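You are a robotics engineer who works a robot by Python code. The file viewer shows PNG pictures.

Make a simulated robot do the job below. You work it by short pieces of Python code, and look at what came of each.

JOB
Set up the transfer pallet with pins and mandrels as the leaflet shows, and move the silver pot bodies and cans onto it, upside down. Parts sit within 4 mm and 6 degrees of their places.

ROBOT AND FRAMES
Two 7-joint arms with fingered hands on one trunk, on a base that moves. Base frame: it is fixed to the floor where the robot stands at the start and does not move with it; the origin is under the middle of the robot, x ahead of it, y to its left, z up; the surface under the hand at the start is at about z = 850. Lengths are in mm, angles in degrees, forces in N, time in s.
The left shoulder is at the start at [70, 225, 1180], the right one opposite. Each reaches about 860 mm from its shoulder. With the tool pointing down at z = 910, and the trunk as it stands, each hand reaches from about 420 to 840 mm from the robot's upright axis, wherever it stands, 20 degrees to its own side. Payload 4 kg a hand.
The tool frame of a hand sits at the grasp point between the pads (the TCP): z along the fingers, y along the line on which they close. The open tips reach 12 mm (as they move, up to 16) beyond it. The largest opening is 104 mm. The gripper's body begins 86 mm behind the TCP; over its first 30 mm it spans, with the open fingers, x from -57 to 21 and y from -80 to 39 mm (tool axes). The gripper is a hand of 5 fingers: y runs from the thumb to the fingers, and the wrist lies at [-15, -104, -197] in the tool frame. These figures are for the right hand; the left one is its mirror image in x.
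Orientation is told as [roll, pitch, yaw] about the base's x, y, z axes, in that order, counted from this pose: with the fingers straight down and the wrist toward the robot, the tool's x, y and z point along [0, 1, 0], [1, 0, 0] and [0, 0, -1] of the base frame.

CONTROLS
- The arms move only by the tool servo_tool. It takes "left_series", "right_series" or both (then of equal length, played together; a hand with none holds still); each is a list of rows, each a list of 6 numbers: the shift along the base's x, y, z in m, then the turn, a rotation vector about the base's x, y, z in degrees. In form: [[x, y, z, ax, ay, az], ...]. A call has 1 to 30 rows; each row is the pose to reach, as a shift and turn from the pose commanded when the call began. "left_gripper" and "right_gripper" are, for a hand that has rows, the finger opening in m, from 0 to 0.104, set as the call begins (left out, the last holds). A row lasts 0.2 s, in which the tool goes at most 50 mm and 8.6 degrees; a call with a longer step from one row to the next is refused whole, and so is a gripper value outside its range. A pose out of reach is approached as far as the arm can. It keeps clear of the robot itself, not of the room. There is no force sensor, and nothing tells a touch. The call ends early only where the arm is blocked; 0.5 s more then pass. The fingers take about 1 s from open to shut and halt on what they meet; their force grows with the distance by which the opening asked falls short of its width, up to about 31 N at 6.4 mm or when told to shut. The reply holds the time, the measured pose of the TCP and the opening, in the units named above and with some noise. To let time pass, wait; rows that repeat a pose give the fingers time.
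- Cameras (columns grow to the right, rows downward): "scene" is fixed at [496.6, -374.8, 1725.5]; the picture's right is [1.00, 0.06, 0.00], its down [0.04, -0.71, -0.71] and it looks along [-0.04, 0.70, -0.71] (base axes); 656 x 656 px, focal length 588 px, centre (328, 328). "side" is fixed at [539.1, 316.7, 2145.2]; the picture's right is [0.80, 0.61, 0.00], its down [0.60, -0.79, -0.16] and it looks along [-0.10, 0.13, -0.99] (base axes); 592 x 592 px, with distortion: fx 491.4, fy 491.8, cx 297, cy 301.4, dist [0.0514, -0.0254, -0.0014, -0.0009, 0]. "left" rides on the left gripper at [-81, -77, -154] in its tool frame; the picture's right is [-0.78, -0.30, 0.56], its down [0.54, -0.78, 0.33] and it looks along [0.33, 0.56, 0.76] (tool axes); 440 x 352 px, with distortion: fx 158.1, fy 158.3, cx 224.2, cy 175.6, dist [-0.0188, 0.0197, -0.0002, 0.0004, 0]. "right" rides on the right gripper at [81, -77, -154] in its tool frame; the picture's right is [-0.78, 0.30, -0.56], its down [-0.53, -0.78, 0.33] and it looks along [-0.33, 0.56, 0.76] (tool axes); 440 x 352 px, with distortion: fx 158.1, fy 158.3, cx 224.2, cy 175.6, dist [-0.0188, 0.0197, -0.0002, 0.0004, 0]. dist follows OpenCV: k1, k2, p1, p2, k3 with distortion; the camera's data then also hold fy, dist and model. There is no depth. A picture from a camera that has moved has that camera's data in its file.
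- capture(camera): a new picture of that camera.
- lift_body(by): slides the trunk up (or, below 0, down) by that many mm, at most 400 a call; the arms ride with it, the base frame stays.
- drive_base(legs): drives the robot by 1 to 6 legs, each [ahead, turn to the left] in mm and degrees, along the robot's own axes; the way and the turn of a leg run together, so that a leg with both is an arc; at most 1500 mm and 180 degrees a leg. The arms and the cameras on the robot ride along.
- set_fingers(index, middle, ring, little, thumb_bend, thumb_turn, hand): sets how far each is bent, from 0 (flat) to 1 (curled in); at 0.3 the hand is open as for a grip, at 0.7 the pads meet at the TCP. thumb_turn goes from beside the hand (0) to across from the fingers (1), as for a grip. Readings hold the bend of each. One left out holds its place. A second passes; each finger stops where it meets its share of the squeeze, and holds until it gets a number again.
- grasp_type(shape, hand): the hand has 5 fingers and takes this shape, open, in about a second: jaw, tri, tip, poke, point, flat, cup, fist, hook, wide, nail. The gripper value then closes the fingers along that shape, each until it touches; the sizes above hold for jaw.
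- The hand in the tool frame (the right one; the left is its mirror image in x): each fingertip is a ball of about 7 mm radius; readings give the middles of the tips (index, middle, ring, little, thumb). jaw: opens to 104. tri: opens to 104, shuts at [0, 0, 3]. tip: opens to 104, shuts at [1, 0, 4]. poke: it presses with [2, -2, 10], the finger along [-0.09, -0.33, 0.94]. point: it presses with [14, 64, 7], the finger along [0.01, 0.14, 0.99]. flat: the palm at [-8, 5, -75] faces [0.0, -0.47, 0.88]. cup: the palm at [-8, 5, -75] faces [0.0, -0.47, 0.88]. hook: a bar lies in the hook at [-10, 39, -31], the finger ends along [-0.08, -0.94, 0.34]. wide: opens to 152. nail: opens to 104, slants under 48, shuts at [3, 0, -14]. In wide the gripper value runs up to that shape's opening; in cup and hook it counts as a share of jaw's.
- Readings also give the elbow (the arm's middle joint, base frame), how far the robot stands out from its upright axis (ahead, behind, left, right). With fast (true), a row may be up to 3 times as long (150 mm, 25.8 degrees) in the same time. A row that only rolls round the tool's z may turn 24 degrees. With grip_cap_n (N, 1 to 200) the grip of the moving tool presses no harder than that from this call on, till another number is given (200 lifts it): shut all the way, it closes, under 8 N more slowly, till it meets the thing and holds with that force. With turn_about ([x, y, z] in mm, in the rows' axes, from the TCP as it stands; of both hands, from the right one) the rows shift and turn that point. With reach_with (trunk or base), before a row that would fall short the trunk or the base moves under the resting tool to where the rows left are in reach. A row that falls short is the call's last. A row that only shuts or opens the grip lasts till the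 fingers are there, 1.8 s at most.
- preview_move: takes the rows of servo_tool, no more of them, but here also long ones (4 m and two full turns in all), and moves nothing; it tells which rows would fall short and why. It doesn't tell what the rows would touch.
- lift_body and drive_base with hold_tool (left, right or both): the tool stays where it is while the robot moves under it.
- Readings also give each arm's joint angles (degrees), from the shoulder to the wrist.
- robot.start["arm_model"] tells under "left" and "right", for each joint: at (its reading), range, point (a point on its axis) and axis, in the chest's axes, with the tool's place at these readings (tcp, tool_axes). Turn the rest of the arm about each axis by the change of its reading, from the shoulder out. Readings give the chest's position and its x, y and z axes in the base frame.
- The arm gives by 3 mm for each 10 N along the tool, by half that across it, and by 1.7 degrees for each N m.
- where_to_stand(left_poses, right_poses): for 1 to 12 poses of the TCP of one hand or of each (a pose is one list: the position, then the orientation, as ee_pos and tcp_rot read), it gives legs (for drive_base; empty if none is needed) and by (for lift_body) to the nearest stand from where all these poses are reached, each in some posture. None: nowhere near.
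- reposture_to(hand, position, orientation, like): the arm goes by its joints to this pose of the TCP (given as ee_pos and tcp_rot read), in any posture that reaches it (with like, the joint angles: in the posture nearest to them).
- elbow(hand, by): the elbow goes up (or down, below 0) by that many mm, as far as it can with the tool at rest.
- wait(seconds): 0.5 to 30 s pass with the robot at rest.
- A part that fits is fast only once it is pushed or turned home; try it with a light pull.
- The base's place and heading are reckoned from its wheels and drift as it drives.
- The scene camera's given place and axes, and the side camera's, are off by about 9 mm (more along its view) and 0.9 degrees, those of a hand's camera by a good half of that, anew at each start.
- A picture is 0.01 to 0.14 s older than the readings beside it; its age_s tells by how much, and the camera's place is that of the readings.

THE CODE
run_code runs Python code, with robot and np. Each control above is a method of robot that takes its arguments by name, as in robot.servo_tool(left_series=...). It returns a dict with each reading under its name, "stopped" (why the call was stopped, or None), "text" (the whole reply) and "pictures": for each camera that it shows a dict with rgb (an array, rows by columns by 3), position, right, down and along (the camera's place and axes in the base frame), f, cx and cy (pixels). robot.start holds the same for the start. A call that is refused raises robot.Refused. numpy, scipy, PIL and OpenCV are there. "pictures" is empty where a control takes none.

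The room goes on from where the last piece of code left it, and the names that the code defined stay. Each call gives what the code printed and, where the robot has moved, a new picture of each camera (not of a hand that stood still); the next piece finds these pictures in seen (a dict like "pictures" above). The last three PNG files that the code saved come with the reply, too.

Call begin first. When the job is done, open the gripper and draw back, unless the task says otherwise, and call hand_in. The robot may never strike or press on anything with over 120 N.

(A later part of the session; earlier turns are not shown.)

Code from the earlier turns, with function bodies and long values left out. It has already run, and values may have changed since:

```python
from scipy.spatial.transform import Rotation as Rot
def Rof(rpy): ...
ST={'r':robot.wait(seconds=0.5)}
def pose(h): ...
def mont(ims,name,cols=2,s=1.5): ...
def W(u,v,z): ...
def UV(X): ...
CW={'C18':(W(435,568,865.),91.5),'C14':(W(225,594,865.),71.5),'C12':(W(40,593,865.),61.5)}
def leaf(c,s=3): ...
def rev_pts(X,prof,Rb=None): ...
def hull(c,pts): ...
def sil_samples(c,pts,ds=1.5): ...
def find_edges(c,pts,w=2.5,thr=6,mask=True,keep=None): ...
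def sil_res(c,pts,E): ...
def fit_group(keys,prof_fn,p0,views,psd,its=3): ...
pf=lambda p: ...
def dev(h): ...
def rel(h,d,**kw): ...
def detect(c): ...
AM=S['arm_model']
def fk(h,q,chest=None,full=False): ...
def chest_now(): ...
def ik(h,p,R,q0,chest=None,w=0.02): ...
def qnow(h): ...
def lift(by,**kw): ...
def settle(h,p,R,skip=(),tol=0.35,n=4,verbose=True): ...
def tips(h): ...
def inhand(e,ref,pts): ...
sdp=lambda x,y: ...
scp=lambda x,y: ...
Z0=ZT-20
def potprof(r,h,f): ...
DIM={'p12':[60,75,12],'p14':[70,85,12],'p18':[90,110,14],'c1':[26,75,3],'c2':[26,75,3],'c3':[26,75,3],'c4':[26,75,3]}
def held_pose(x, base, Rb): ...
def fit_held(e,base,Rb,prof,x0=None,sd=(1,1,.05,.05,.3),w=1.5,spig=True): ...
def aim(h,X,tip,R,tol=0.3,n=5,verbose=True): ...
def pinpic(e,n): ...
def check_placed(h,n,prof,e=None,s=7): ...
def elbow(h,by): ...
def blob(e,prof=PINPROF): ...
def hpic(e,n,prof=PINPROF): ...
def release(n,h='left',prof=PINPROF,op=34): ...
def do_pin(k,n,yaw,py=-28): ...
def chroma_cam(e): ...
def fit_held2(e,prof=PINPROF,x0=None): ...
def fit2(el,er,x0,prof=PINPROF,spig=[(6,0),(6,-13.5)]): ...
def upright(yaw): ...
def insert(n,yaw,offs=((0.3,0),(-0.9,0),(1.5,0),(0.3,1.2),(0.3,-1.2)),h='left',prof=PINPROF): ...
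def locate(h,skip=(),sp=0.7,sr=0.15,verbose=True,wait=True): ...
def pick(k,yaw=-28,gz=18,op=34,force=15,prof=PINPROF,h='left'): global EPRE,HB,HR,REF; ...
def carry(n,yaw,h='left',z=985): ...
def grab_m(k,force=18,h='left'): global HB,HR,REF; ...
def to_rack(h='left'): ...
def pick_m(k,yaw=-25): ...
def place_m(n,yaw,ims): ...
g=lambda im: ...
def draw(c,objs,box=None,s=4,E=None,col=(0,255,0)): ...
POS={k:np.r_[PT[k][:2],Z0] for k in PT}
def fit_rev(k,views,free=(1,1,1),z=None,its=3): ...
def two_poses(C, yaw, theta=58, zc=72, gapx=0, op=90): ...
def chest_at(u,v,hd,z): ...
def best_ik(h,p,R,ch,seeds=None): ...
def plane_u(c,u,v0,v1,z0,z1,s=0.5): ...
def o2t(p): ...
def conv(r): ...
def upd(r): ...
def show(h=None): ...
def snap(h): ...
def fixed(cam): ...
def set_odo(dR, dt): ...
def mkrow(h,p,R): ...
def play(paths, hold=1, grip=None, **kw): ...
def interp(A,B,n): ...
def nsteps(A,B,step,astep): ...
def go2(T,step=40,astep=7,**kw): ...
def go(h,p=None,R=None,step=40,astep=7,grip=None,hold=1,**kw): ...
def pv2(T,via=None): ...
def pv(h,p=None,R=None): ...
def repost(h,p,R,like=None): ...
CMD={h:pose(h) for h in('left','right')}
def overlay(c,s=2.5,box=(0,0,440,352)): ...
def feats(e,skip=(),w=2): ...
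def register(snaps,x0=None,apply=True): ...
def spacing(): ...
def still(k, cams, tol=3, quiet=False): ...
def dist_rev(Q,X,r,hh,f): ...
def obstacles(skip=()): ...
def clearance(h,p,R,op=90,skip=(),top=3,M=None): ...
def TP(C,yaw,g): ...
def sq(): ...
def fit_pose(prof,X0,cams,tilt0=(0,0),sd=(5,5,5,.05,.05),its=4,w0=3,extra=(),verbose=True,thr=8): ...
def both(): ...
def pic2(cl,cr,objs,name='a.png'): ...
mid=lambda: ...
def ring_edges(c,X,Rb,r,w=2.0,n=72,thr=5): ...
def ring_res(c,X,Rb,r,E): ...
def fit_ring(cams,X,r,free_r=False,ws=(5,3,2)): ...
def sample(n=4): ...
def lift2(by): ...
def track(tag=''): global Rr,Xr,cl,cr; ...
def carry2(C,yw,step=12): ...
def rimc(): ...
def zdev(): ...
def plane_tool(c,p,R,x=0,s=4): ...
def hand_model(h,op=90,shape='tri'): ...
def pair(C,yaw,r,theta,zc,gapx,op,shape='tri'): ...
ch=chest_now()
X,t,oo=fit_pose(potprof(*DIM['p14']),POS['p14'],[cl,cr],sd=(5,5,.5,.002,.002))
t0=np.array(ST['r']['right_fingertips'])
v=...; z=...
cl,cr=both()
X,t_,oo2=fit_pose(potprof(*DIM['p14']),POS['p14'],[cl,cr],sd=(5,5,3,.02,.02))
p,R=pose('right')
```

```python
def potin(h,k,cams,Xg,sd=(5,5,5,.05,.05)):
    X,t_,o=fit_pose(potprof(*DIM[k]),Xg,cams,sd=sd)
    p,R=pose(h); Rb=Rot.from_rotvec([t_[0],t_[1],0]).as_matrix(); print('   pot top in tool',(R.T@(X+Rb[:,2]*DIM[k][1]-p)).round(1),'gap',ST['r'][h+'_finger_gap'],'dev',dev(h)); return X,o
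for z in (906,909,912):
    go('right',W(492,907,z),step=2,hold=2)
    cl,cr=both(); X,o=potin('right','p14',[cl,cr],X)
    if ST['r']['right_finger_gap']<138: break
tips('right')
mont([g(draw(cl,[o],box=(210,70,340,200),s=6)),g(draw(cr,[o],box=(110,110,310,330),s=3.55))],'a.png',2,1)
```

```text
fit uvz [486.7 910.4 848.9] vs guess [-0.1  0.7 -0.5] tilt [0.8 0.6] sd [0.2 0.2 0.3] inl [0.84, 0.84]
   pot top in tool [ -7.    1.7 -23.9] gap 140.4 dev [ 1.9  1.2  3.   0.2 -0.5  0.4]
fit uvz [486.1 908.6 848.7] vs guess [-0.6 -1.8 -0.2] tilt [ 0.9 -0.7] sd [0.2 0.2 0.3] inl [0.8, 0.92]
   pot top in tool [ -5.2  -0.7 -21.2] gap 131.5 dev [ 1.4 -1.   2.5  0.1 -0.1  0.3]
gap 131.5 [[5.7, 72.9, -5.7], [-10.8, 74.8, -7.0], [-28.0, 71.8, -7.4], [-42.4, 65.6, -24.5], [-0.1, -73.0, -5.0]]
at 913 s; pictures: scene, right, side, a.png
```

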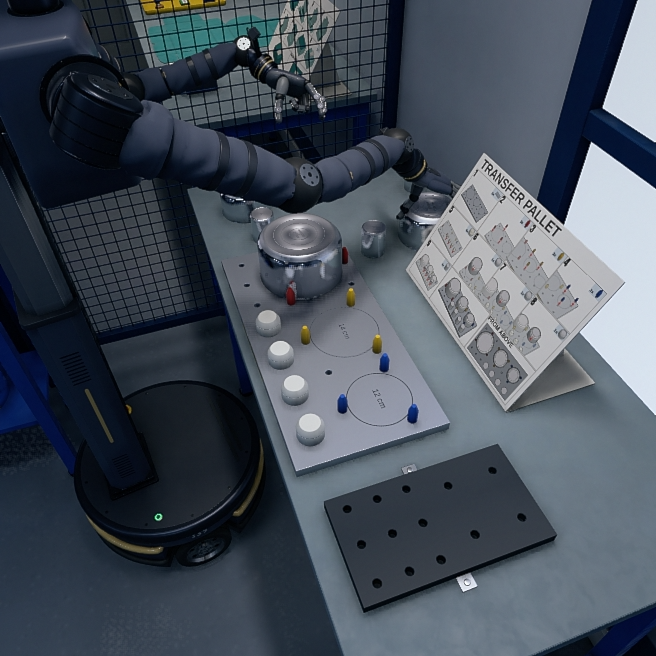

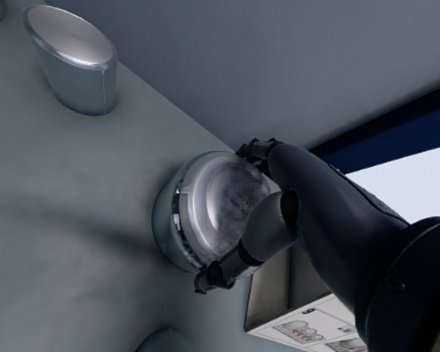

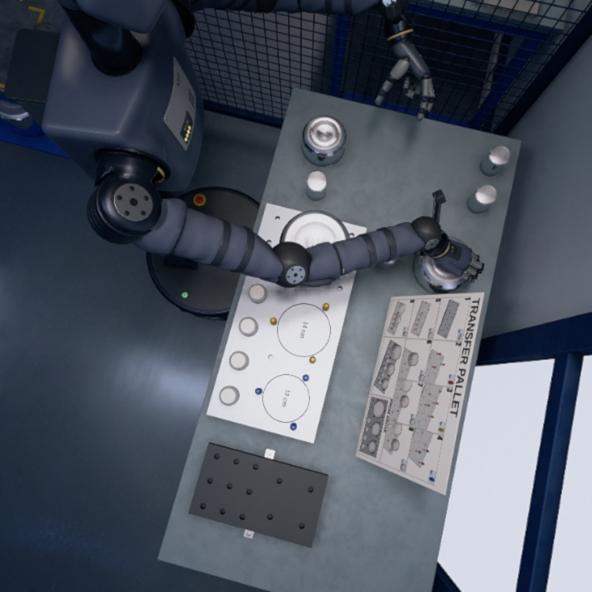

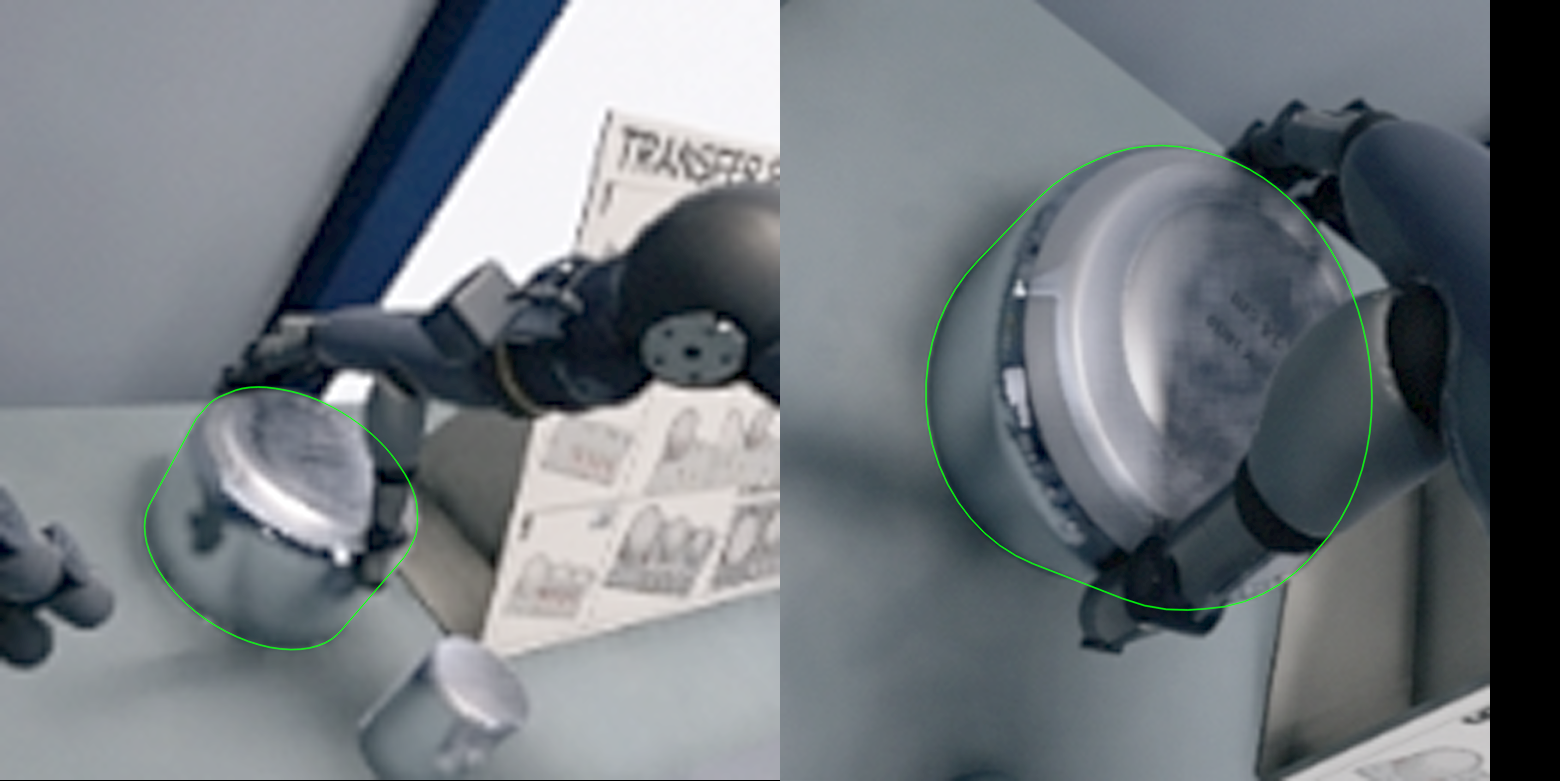

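```python
go('right',grip=150,hold=3)
print(dev('right'))
POS['p14']=W(486,908,Z0)
C14=CW['C14'].copy(); print(C14,UV(C14), ST['r']['chest position'], UV(np.array(ST['r']['chest position'])))
print([ (k,np.round(v,1) if np.ndim(v) else v) for k,v in ST['r'].items() if 'base' in k])
print({h:AM[h]['range'] for h in AM})
seeds={'left':[[30,30,-20,90,90,-60,10],[30,30,-20,90,30,-60,50]],'right':[[30,30,-20,90,90,-60,10],[30,30,-20,90,30,-60,50]]}
def reach(T,ch):
    out={}
    for h in T:
        b=best_ik(h,*T[h],ch,seeds[h][:1]) or best_ik(h,*T[h],ch,seeds[h][1:])
        if not b: out[h]=(-99,None,0); continue
        m,q=b[0]; pts=fk(h,q,ch,True)[2]; out[h]=(round(m),q.round(),round(np.linalg.norm(pts[5]-pts[1])))
    return out
ch=chest_now()
for th,op in((30,70),(35,70),(40,70)):
    T=pair(C14,-17.5,70,th,52,0,op); print('place',th,reach(T,ch),[clearance(h,*pair(C14,-17.5,70,th,52,6,op)[h],op,skip=('p14',),top=2) for h in T])
for P in[(620,790),(650,770),(680,750),(700,720)]:
    for yw in (0,22.5,45):
        T=pair(W(*P,Z0),yw,70,30,52,0,70); print(P,yw,reach(T,ch),[clearance(h,*pair(W(*P,Z0),yw,70,30,52,10,70)[h],70,skip=('p14',),top=1) for h in T])
```

```text
[-0.2 -1.1  1.8  0.   0.   0.1]
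Traceback (most recent call last):
  File "code95", line 4, in <module>
    C14=CW['C14'].copy(); print(C14,UV(C14), ST['r']['chest position'], UV(np.array(ST['r']['chest position'])))
        ^^^^^^^^^^^^^^
AttributeError: 'tuple' object has no attribute 'copy'
at 915 s; pictures: scene, right, side
```

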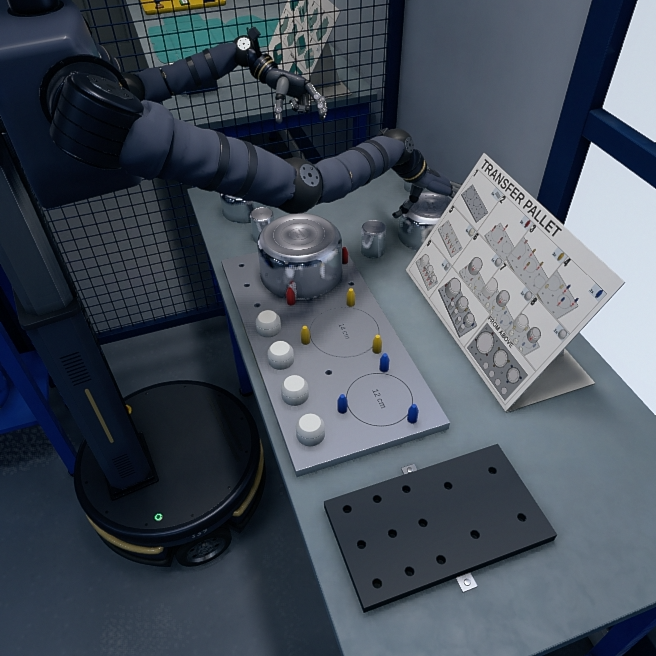

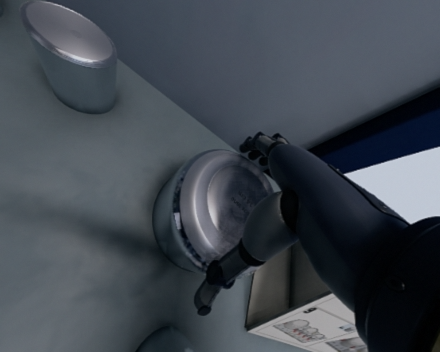

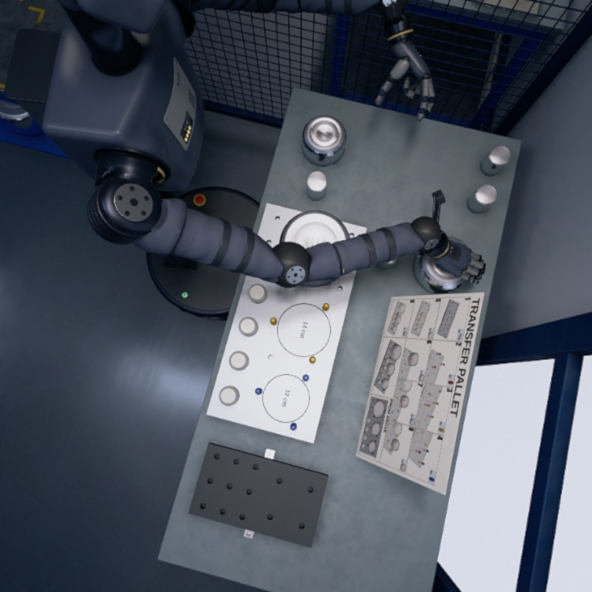

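```python
print(CW)
C14=np.array(CW['C14'][0],float); C12=np.array(CW['C12'][0],float); print(UV(C14),UV(C12), UV(np.array(ST['r']['chest position'])))
print([ (k,v) for k,v in ST['r'].items() if 'base' in k])
print({h:AM[h]['range'] for h in AM})
seeds={'left':[[30,30,-20,90,90,-60,10],[30,30,-20,90,30,-60,50]],'right':[[30,30,-20,90,90,-60,10],[30,30,-20,90,30,-60,50]]}
def reach(T,ch):
    out={}
    for h in T:
        b=best_ik(h,*T[h],ch,seeds[h][:1]) or best_ik(h,*T[h],ch,seeds[h][1:])
        if not b: out[h]=(-99,None,0); continue
        m,q=b[0]; pts=fk(h,q,ch,True)[2]; out[h]=(round(m),q.round().astype(int).tolist(),round(np.linalg.norm(pts[5]-pts[1])))
    return out
ch=chest_now()
for th,op in((30,70),(35,70),(40,70)):
    T=pair(C14,-17.5,70,th,52,0,op); print('place',th,reach(T,ch),[clearance(h,*pair(C14,-17.5,70,th,52,6,op)[h],op,skip=('p14',),top=2) for h in T])
for P in[(620,790),(650,770),(680,750),(700,720)]:
    for yw in (0,22.5,45):
        T=pair(W(*P,Z0),yw,70,30,52,0,70); print(P,yw,reach(T,ch),[clearance(h,*pair(W(*P,Z0),yw,70,30,52,10,70)[h],70,skip=('p14',),top=1) for h in T])
```

```text
{'C18': (array([362.55594716, 622.11160186, 870.7813172 ]), np.float64(89.19022747513532)), 'C14': (array([464.4804662, 442.3756995, 870.7813172]), np.float64(69.13655310810432)), 'C12': (array([533.76252303, 276.08857054, 870.7813172 ]), np.float64(59.195415571889576))}
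[230.95287538 598.41384705 870.7813172 ] [ 50.8105051  598.78679206 870.7813172 ] [ 515.24725136  159.53095645 1338.1       ]
[]
{'left': [[-66.0, 170.0], [-23.0, 147.0], [-147.0, 147.0], [2.0, 144.0], [-164.0, 164.0], [-115.0, 115.0], [-172.0, 172.0]], 'right': [[-66.0, 170.0], [-23.0, 147.0], [-147.0, 147.0], [2.0, 144.0], [-164.0, 164.0], [-115.0, 115.0], [-172.0, 172.0]]}
place 30 {'right': (16, [-39, 14, 24, 128, 15, -50, 59], 315), 'left': (11, [50, -12, -79, 57, 56, -38, 31], 582)} [[('Y3', 15), ('M2', 36)], [('p18', 14), ('Y1', 17)]]
place 35 {'right': (17, [-38, 8, 28, 127, 24, -45, 48], 324), 'left': (11, [46, -12, -73, 55, 61, -38, 22], 586)} [[('Y3', 14), ('M2', 35)], [('p18', 12), ('Y1', 17)]]
place 40 {'right': (20, [-38, 7, 30, 124, 32, -40, 43], 334), 'left': (11, [46, -12, -72, 52, 71, -36, 14], 592)} [[('Y3', 14), ('M2', 34)], [('p18', 6), ('Y1', 17)]]
(620, 790) 0 {'right': (31, [22, 8, -39, 86, -12, -64, 90], 494), 'left': (34, [50, 11, -39, 38, 77, -51, -20], 618)} [[('c2', -9)], [('c3', 57)]]
(620, 790) 22.5 {'right': (34, [25, 11, -32, 80, 14, -51, 55], 517), 'left': (42, [34, 19, -36, 69, 45, -45, 27], 550)} [[('c2', -6)], [('c3', 95)]]
(620, 790) 45 {'right': (38, [39, 15, -40, 61, 52, -44, 18], 571), 'left': (37, [23, 14, -31, 85, 9, -53, 63], 500)} [[('c2', 14)], [('p12', 93)]]
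(650, 770) 0 {'right': (28, [22, 5, -42, 87, -15, -67, 93], 493), 'left': (40, [46, 17, -37, 46, 77, -53, -18], 605)} [[('c2', 9)], [('c3', 84)]]
(650, 770) 22.5 {'right': (32, [25, 9, -36, 82, 9, -52, 61], 511), 'left': (47, [32, 24, -36, 74, 48, -45, 27], 536)} [[('c2', 4)], [('c3', 122)]]
(650, 770) 45 {'right': (35, [36, 12, -38, 65, 45, -46, 23], 561), 'left': (44, [21, 21, -32, 89, 13, -52, 65], 484)} [[('c2', 36)], [('p12', 82)]]
(680, 750) 0 {'right': (26, [21, 3, -46, 86, -18, -69, 96], 495), 'left': (45, [43, 22, -37, 52, 80, -54, -18], 594)} [[('p18', 28)], [('c4', 112)]]
(680, 750) 22.5 {'right': (31, [25, 8, -40, 83, 5, -54, 67], 507), 'left': (50, [28, 27, -32, 77, 51, -46, 23], 524)} [[('c2', 22)], [('p12', 112)]]
(680, 750) 45 {'right': (33, [35, 10, -40, 68, 39, -46, 29], 554), 'left': (49, [18, 26, -32, 93, 16, -51, 65], 469)} [[('c2', 41)], [('p12', 76)]]
(700, 720) 0 {'right': (24, [19, 1, -49, 88, -22, -72, 99], 488), 'left': (50, [37, 27, -34, 60, 79, -56, -16], 573)} [[('p18', 32)], [('p12', 125)]]
(700, 720) 22.5 {'right': (30, [23, 7, -43, 86, 1, -56, 71], 494), 'left': (53, [22, 30, -27, 83, 52, -47, 22], 504)} [[('p18', 29)], [('p12', 87)]]
(700, 720) 45 {'right': (33, [33, 10, -43, 74, 34, -47, 36], 536), 'left': (45, [12, 30, -28, 99, 18, -50, 64], 448)} [[('c2', 48)], [('p12', 54)]]
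at 915 s; pictures: none, as the robot has not moved
```

```python
RS=Rof([0,0,14]); Cp=W(486,908,0)
off=-3*RS[:,0]-2.5*RS[:,1]
go('right',Cp+off+[0,0,912],RS,step=5,astep=3,grip=152)
go('right',Cp+off+[0,0,903.5],step=4,hold=2); print(dev('right'))
go('right',grip=130,hold=6,grip_cap_n=10); print(dev('right')); tips('right')
cl,cr=both(); X,o=potin('right','p14',[cl,cr],POS['p14'],sd=(5,5,.5,.005,.005))
d=W(0.87,-0.5,0)
rel('right',d*25,step=5)
cl,cr=both(); X,o=potin('right','p14',[cl,cr],X+d*21,sd=(5,5,.5,.005,.005)); tips('right')
mont([g(draw(cl,[o],box=(190,70,340,220),s=5.2)),g(draw(cr,[o],box=(110,110,310,330),s=3.55))],'a.png',2,1)
```

```text
[-0.3 -0.1  1.4 -0.   0.2  0.1]
[-0.3 -0.3  1.9 -0.   0.1  0.1]
gap 149.1 [[6.3, 79.3, -12.2], [-11.1, 80.2, -11.3], [-28.0, 76.1, -9.9], [-43.4, 71.6, -30.8], [0.4, -80.7, -12.9]]
fit uvz [485.4 909.3 848.1] vs guess [-0.6  1.3 -2.7] tilt [0.3 0. ] sd [0.2 0.2 0.3] inl [0.82, 0.84]
   pot top in tool [  2.4   3.8 -26.8] gap 146.9 dev [ 0.1 -0.2  1.8 -0.   0.1  0.1]
fit uvz [504.1 899.1 848.4] vs guess [0.5 0.3 0.3] tilt [0.1 0. ] sd [0.2 0.2 0.3] inl [0.91, 0.86]
   pot top in tool [  1.3   5.1 -26.2] gap 147.2 dev [ 1.9 -1.1  2.7  0.   0.   0.1]
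gap 147.2 [[7.0, 78.9, -12.1], [-11.1, 80.2, -11.3], [-27.3, 75.1, -10.1], [-44.0, 71.0, -30.1], [0.3, -80.9, -13.1]]
at 922 s; pictures: scene, right, side, a.png
```

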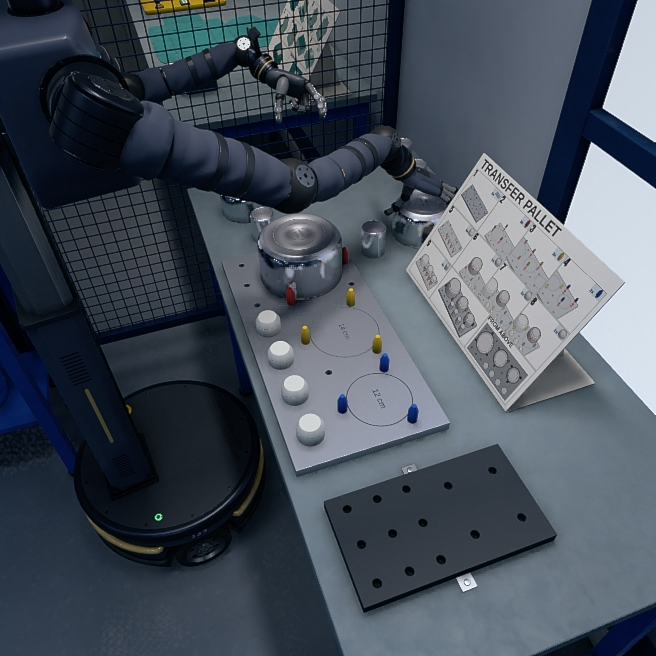

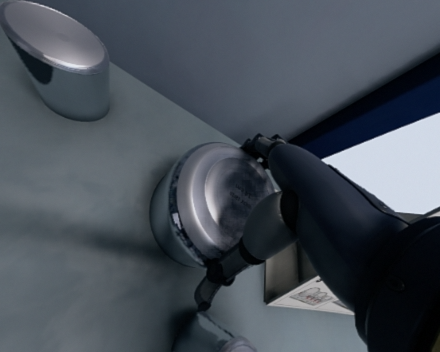

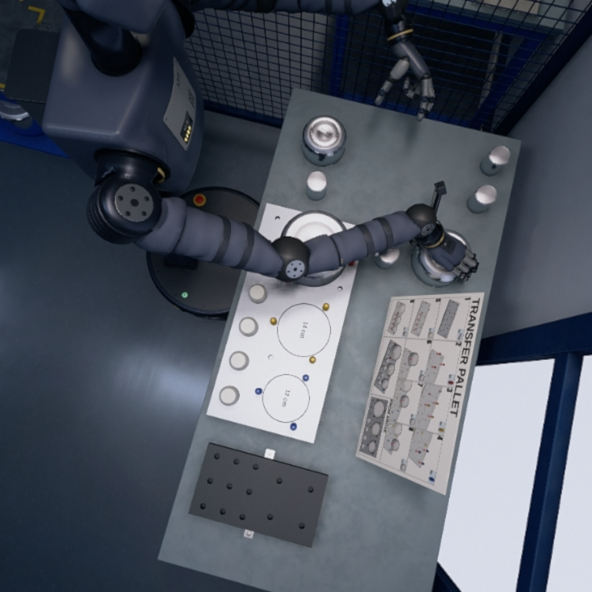

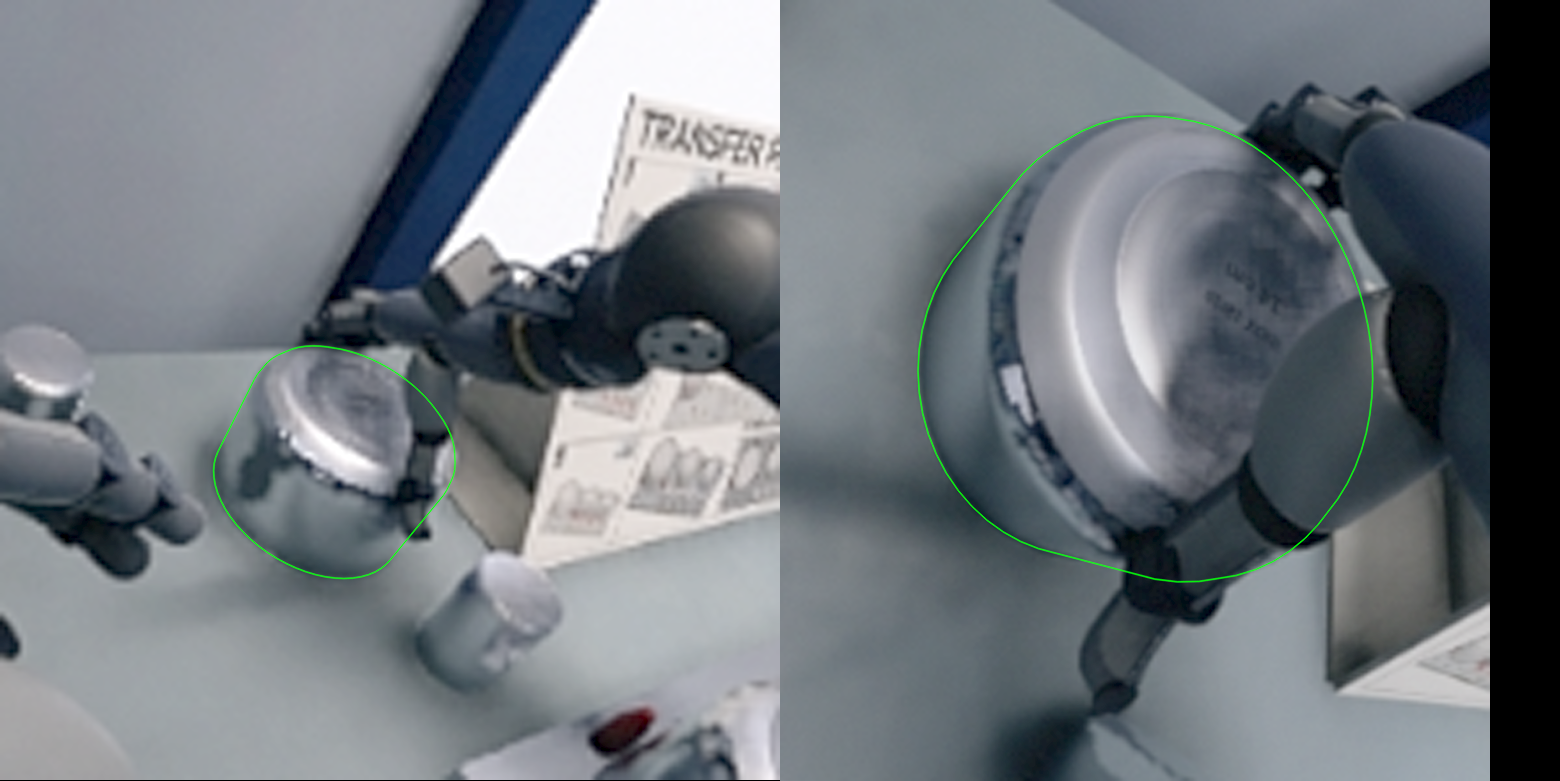

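```python
print(pv('left',W(920,620,1070),[-35,0,15])[:60])
go('left',W(920,620,1070),[-35,0,15],step=30)
for dd in [(0.87,-0.5),(0.85,-0.53)]:
    d=W(*dd,0); rel('right',d*45,step=7)
    cl,cr=both(); X,o=potin('right','p14',[cl,cr],X+d*45,sd=(5,5,.5,.005,.005))
show()
mont([g(draw(cl,[o],box=(0,0,440,352),s=2)),g(draw(cr,[o],box=(0,0,440,352),s=2))],'a.png',2,1)
```

```text
every row is in reach
left fingertips at the last pose, as n
fit uvz [545.9 874.6 849.1] vs guess [ 2.6 -2.   0.7] tilt [1.4 0.2] sd [0.2 0.2 0.3] inl [0.91, 0.84]
   pot top in tool [ -0.6   3.  -26.3] gap 135.5 dev [ 1.1  1.   3.3  0.2 -0.7  0. ]
fit uvz [583.8 849.7 848.6] vs guess [-0.4 -1.  -0.5] tilt [0.8 0.1] sd [0.2 0.2 0.3] inl [0.84, 0.88]
   pot top in tool [  0.5   1.6 -25.6] gap 134.9 dev [ 1.7  0.5  3.4  0.1 -0.5  0. ]
left uvz [ 919.6  623.1 1072.3] [-34.8   0.1  14.8] gap 90.9 q [ 17.  56.  -6.  92.  93. -70.  -1.] elb uvz [1025.  232. 1165.]
right uvz [582.4 848.  906.9] [ 0.  -0.5 14. ] gap 134.9 q [ 54.  -1. -61.  46.  11. -65.  67.] elb uvz [ 365.  528. 1154.]
at 928 s; pictures: scene, right, left, side, a.png
```

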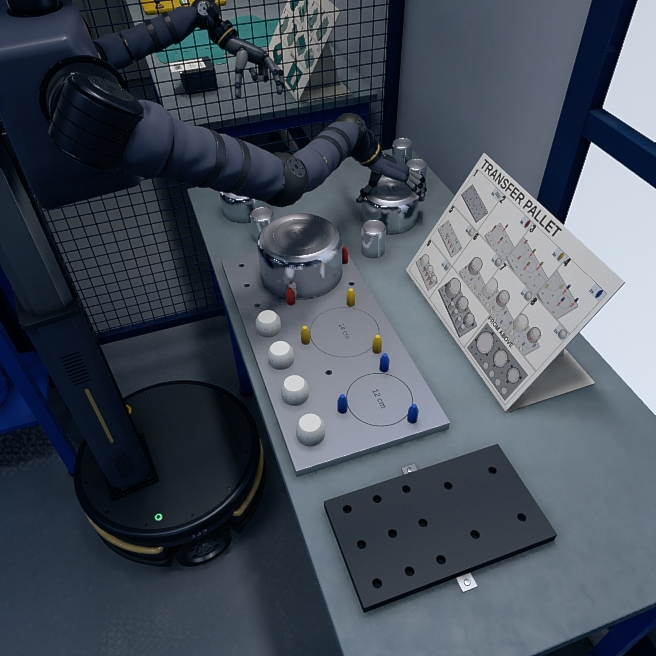

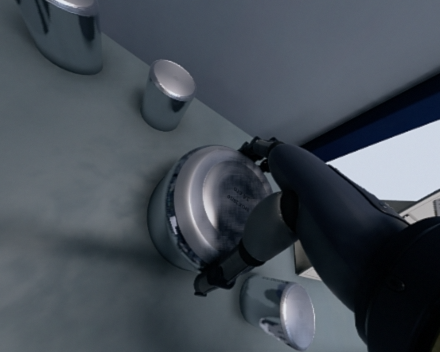

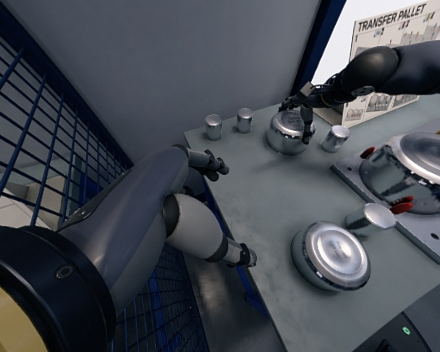

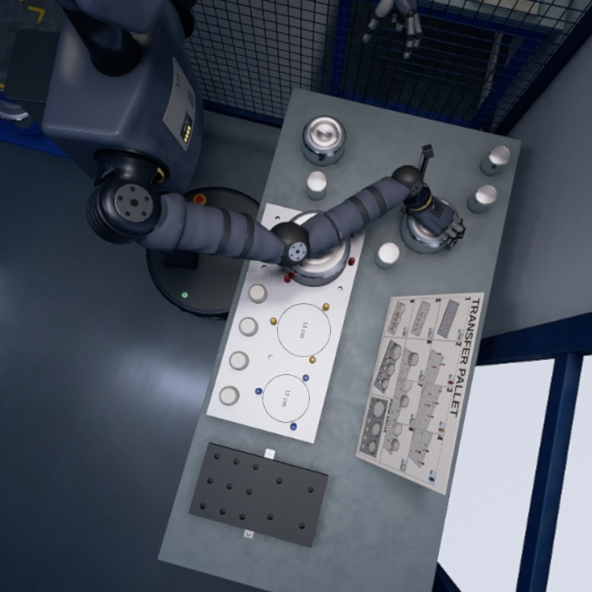

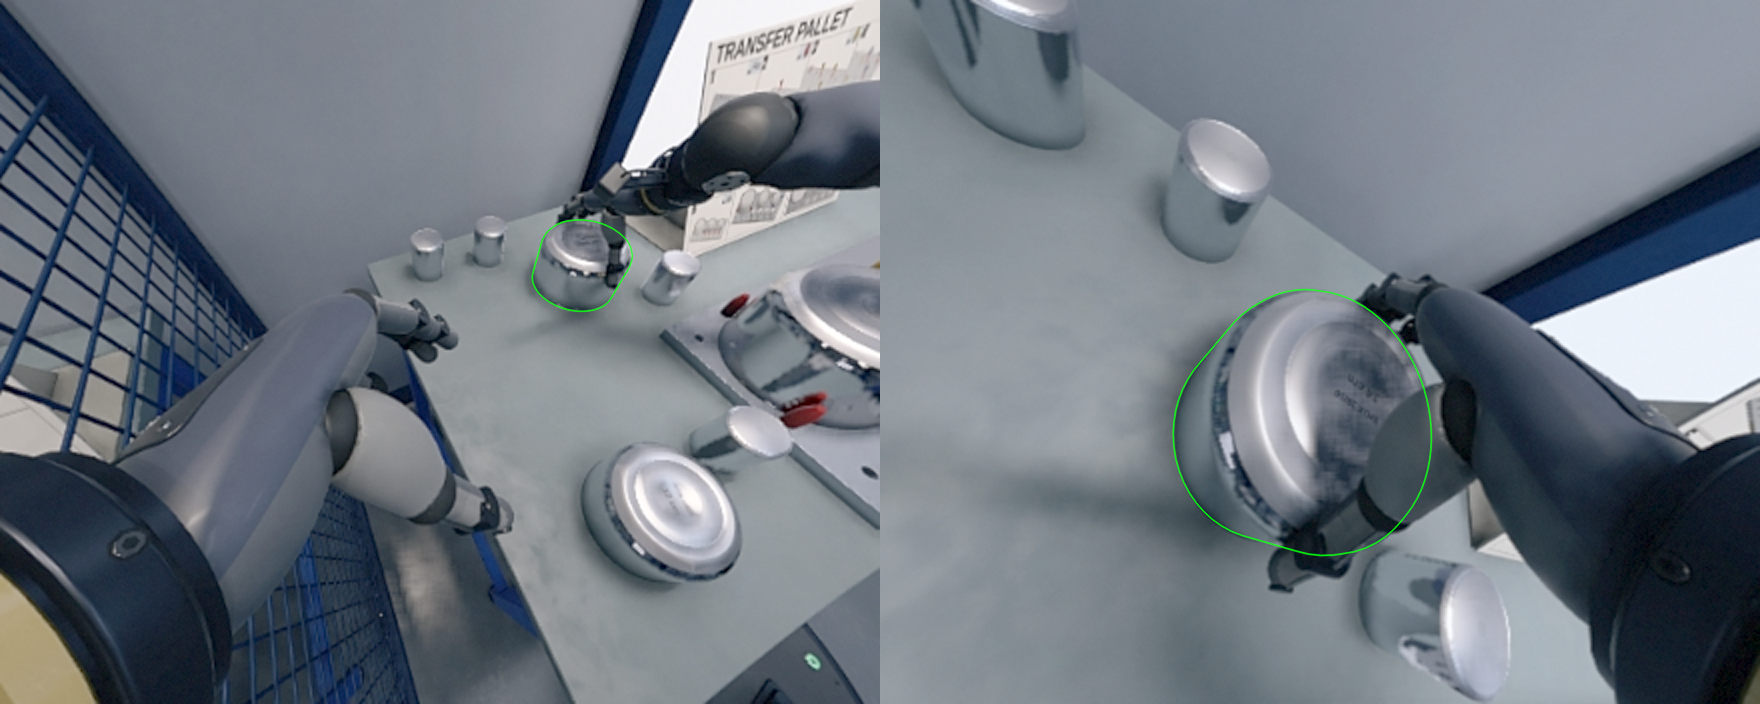

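```python
tips('right')
for i in range(3):
    d=(W(680,757,Z0)-X)*[1,1,0]/(3-i); go('right',CMD['right'][0]+d,[0,0,14+3*(i+1)],step=7)
    cl,cr=both(); X,o=potin('right','p14',[cl,cr],X+d,sd=(5,5,.5,.005,.005))
show(); tips('right')
mont([g(draw(cl,[o],box=(200,70,340,210),s=5.5)),g(draw(cr,[o],box=(110,110,310,330),s=3.55))],'a.png',2,1)
```

```text
gap 134.9 [[7.0, 77.0, -8.9], [-10.9, 74.8, -7.8], [-28.3, 71.6, -7.5], [-43.5, 66.8, -26.7], [0.3, -75.2, -6.8]]
fit uvz [615.5 817.2 848.4] vs guess [-0.3 -1.6 -0.2] tilt [0.1 1.9] sd [0.2 0.2 0.3] inl [0.88, 0.86]
   pot top in tool [  0.7   3.7 -25.4] gap 134.9 dev [ 1.  -0.2  3.4  0.4 -0.5 -0.1]
fit uvz [648.  787.3 848.6] vs guess [0.2 0.2 0.2] tilt [0.  0.8] sd [0.1 0.2 0.3] inl [0.88, 0.95]
   pot top in tool [  0.7   1.6 -25.8] gap 134.9 dev [ 1.3  0.7  3.3  0.4 -0.2 -0.4]
fit uvz [678.7 757.8 849.3] vs guess [-1.3  0.8  0.7] tilt [0.1 0.2] sd [0.1 0.2 0.3] inl [0.82, 0.86]
   pot top in tool [  1.4  -0.3 -26. ] gap 133.9 dev [ 3.9 -0.2  3.8  0.2 -0.2  0. ]
left uvz [ 919.2  623.2 1072.1] [-34.8   0.1  14.8] gap 90.9 q [ 17.  56.  -6.  92.  93. -70.  -1.] elb uvz [1026.  233. 1165.]
right uvz [677.2 758.5 907.3] [ 0.1 -0.3 23. ] gap 133.9 q [ 60.  -4. -86.  57.  24. -69.  81.] elb uvz [ 381.  538. 1174.]
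gap 133.9 [[5.0, 75.0, -9.0], [-10.9, 75.7, -6.1], [-28.3, 69.1, -6.3], [-43.5, 66.8, -26.7], [-0.4, -73.8, -6.8]]
at 935 s; pictures: scene, right, side, a.png
```

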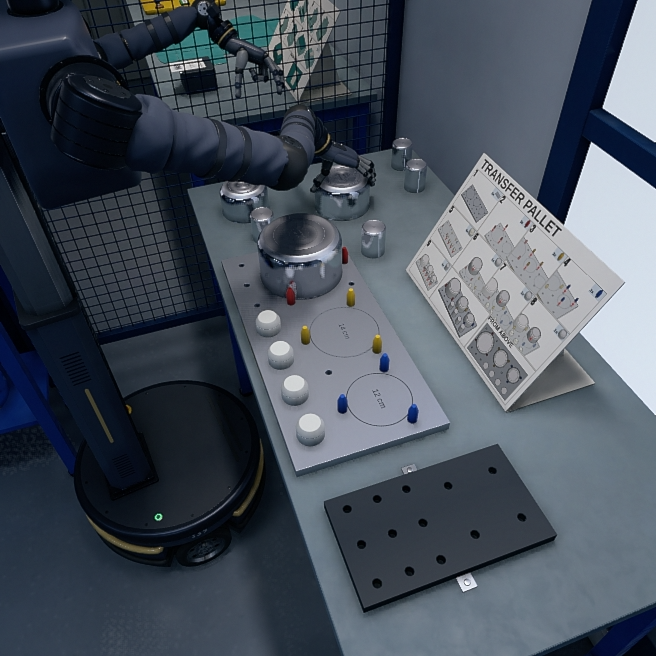

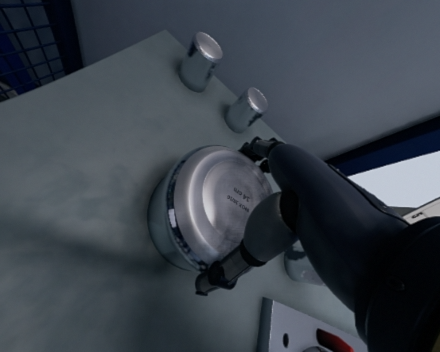

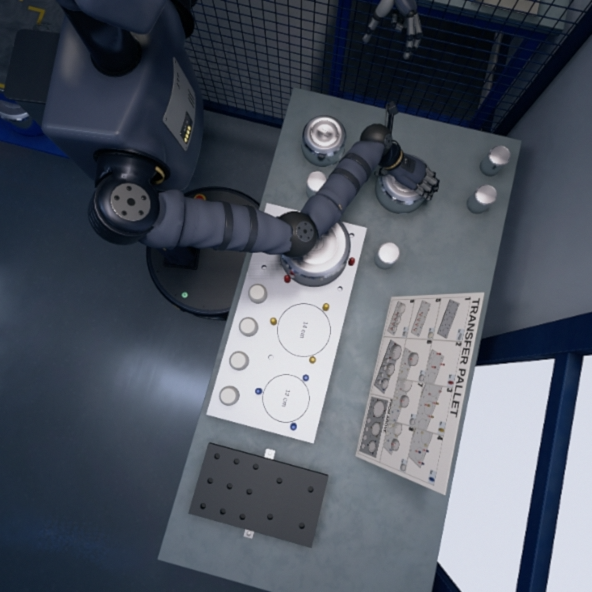

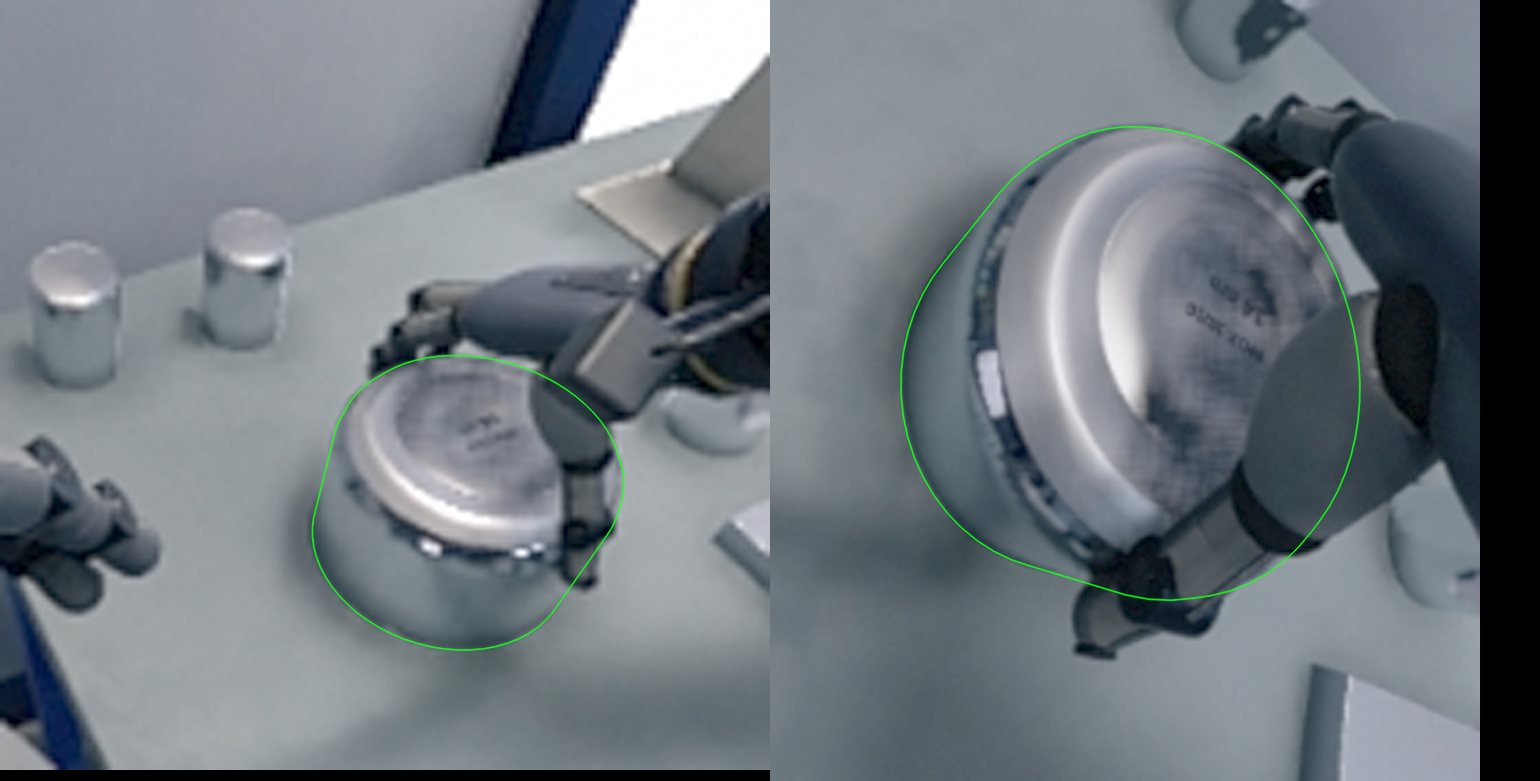

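```python
go('right',grip=152,hold=5,grip_cap_n=200); tips('right')
rel('right',[0,0,40],step=6); rel('right',[0,0,90],step=25)
cl,cr=both(); X,t_,o=fit_pose(potprof(*DIM['p14']),np.r_[X[:2],Z0],[cl,cr],sd=(5,5,.3,.002,.002)); POS['p14']=np.r_[X[:2],Z0]
cp=UV(chest_now()[0]); print(cp)
for hd in (20,10,0,-10):
  for z in (1340,1390):
    ch=chest_at(cp[0],cp[1],hd,z); print('heading',hd,'z',z)
    print('   place',reach(pair(C14,-17.5,70,32,52,0,70),ch)); print('   above',reach(pair(C14+[0,0,130],-17.5,70,32,52,0,70),ch))
    for yw in (25,40): print('   pick',yw,reach(pair(POS['p14'],yw,70,32,52,0,70),ch))
print({k:v for k,v in ST['r'].items() if 'stands' in k or 'out' in k})
```

```text
gap 151.1 [[5.9, 82.2, -13.9], [-10.8, 83.3, -12.9], [-28.1, 84.4, -17.4], [-46.2, 78.1, -38.4], [-0.4, -84.2, -14.8]]
fit uvz [679.7 758.8 848.1] vs guess [ 0.9  0.9 -2.7] tilt [0.1 0. ] sd [0.2 0.2 0.3] inl [0.85, 0.76]
[ 514.96228208  159.95379508 1338.2       ]
heading 20 z 1340
   place {'right': (19, [-29, 54, -10, 125, -2, -48, 107], 333), 'left': (21, [39, -2, -62, 70, 44, -45, 31], 549)}
   above {'right': (2, [-20, 25, 19, 142, 22, -78, 62], 247), 'left': (25, [52, 2, -65, 84, 48, -58, 47], 501)}
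   pick 25 {'right': (24, [35, 1, -52, 68, 15, -44, 63], 554), 'left': (57, [14, 34, -16, 86, 50, -45, 27], 497)}
   pick 40 {'right': (23, [43, 0, -52, 55, 43, -39, 32], 587), 'left': (48, [7, 34, -19, 96, 25, -45, 59], 458)}
heading 20 z 1390
   place {'right': (28, [-28, 42, -8, 116, -3, -41, 96], 373), 'left': (19, [36, -4, -61, 60, 46, -39, 23], 574)}
   above {'right': (8, [-24, 21, 17, 136, 18, -68, 58], 276), 'left': (24, [47, 1, -64, 80, 46, -53, 42], 516)}
   pick 25 {'right': (22, [35, -1, -54, 57, 14, -35, 63], 581), 'left': (54, [14, 31, -18, 77, 53, -39, 19], 526)}
   pick 40 {'right': (20, [44, -3, -58, 42, 53, -29, 24], 612), 'left': (49, [5, 26, -13, 88, 25, -40, 48], 490)}
heading 10 z 1340
   place {'right': (24, [-10, 45, -21, 120, 5, -51, 90], 354), 'left': (28, [30, 5, -47, 81, 36, -51, 31], 514)}
   above {'right': (7, [-6, 38, -4, 137, 20, -76, 74], 274), 'left': (33, [43, 10, -52, 95, 41, -65, 47], 462)}
   pick 25 {'right': (14, [45, -9, -68, 54, 24, -37, 66], 589), 'left': (52, [-2, 36, 1, 92, 51, -45, 26], 472)}
   pick 40 {'right': (10, [54, -13, -73, 35, 66, -29, 23], 623), 'left': (42, [-8, 42, -7, 102, 25, -42, 67], 433)}
heading 10 z 1390
   place {'right': (32, [-8, 45, -29, 112, -2, -44, 98], 392), 'left': (28, [29, 5, -51, 72, 39, -43, 28], 541)}
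   above {'right': (13, [-9, 44, -11, 131, 15, -65, 83], 301), 'left': (31, [36, 8, -49, 91, 38, -61, 41], 479)}
   pick 25 {'right': (11, [45, -12, -73, 41, 26, -26, 66], 614), 'left': (58, [-1, 35, -3, 84, 54, -38, 20], 503)}
   pick 40 {'right': (-99, None, 0), 'left': (50, [-7, 36, -8, 94, 24, -35, 61], 466)}
heading 0 z 1340
   place {'right': (30, [2, 36, -30, 114, 9, -54, 78], 381), 'left': (37, [23, 14, -39, 91, 33, -53, 35], 479)}
   above {'right': (14, [13, 40, -26, 130, 21, -76, 79], 308), 'left': (39, [35, 19, -41, 105, 38, -69, 49], 423)}
   pick 25 {'right': (0, [53, -23, -85, 35, 42, -27, 62], 622), 'left': (47, [-17, 35, 19, 97, 54, -45, 23], 454)}
   pick 40 {'right': (-99, None, 0), 'left': (37, [-21, 28, 20, 107, 30, -45, 49], 414)}
heading 0 z 1390
   place {'right': (38, [0, 32, -30, 106, 5, -46, 77], 416), 'left': (35, [21, 12, -39, 83, 34, -46, 30], 507)}
   above {'right': (19, [7, 38, -27, 125, 15, -67, 78], 332), 'left': (40, [29, 17, -39, 100, 35, -64, 43], 441)}
   pick 25 {'right': (-99, None, 0), 'left': (49, [-17, 39, 10, 88, 59, -33, 22], 487)}
   pick 40 {'right': (-99, None, 0), 'left': (45, [-21, 32, 12, 98, 27, -35, 55], 450)}
heading -10 z 1340
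   place {'right': (37, [10, 24, -35, 107, 11, -56, 66], 411), 'left': (45, [15, 23, -31, 99, 32, -53, 41], 445)}
   above {'right': (22, [25, 31, -38, 122, 21, -75, 76], 345), 'left': (30, [27, 29, -32, 114, 37, -70, 53], 385)}
   pick 25 {'right': (-99, None, 0), 'left': (38, [-28, 28, 37, 99, 59, -46, 16], 445)}
   pick 40 {'right': (-99, None, 0), 'left': (35, [-30, 19, 36, 109, 36, -45, 40], 405)}
heading -10 z 1390
   place {'right': (43, [7, 20, -32, 100, 9, -48, 62], 444), 'left': (42, [12, 19, -28, 91, 32, -46, 33], 476)}
   above {'right': (26, [16, 25, -33, 118, 16, -69, 67], 366), 'left': (35, [20, 25, -29, 109, 33, -65, 46], 404)}
   pick 25 {'right': (-99, None, 0), 'left': (39, [-27, 28, 31, 91, 63, -38, 10], 478)}
   pick 40 {'right': (-99, None, 0), 'left': (37, [-29, 20, 32, 100, 36, -37, 38], 440)}
{'stands out': [710.0, 270.0, 565.0, 308.0]}
at 941 s; pictures: scene, right, side
```

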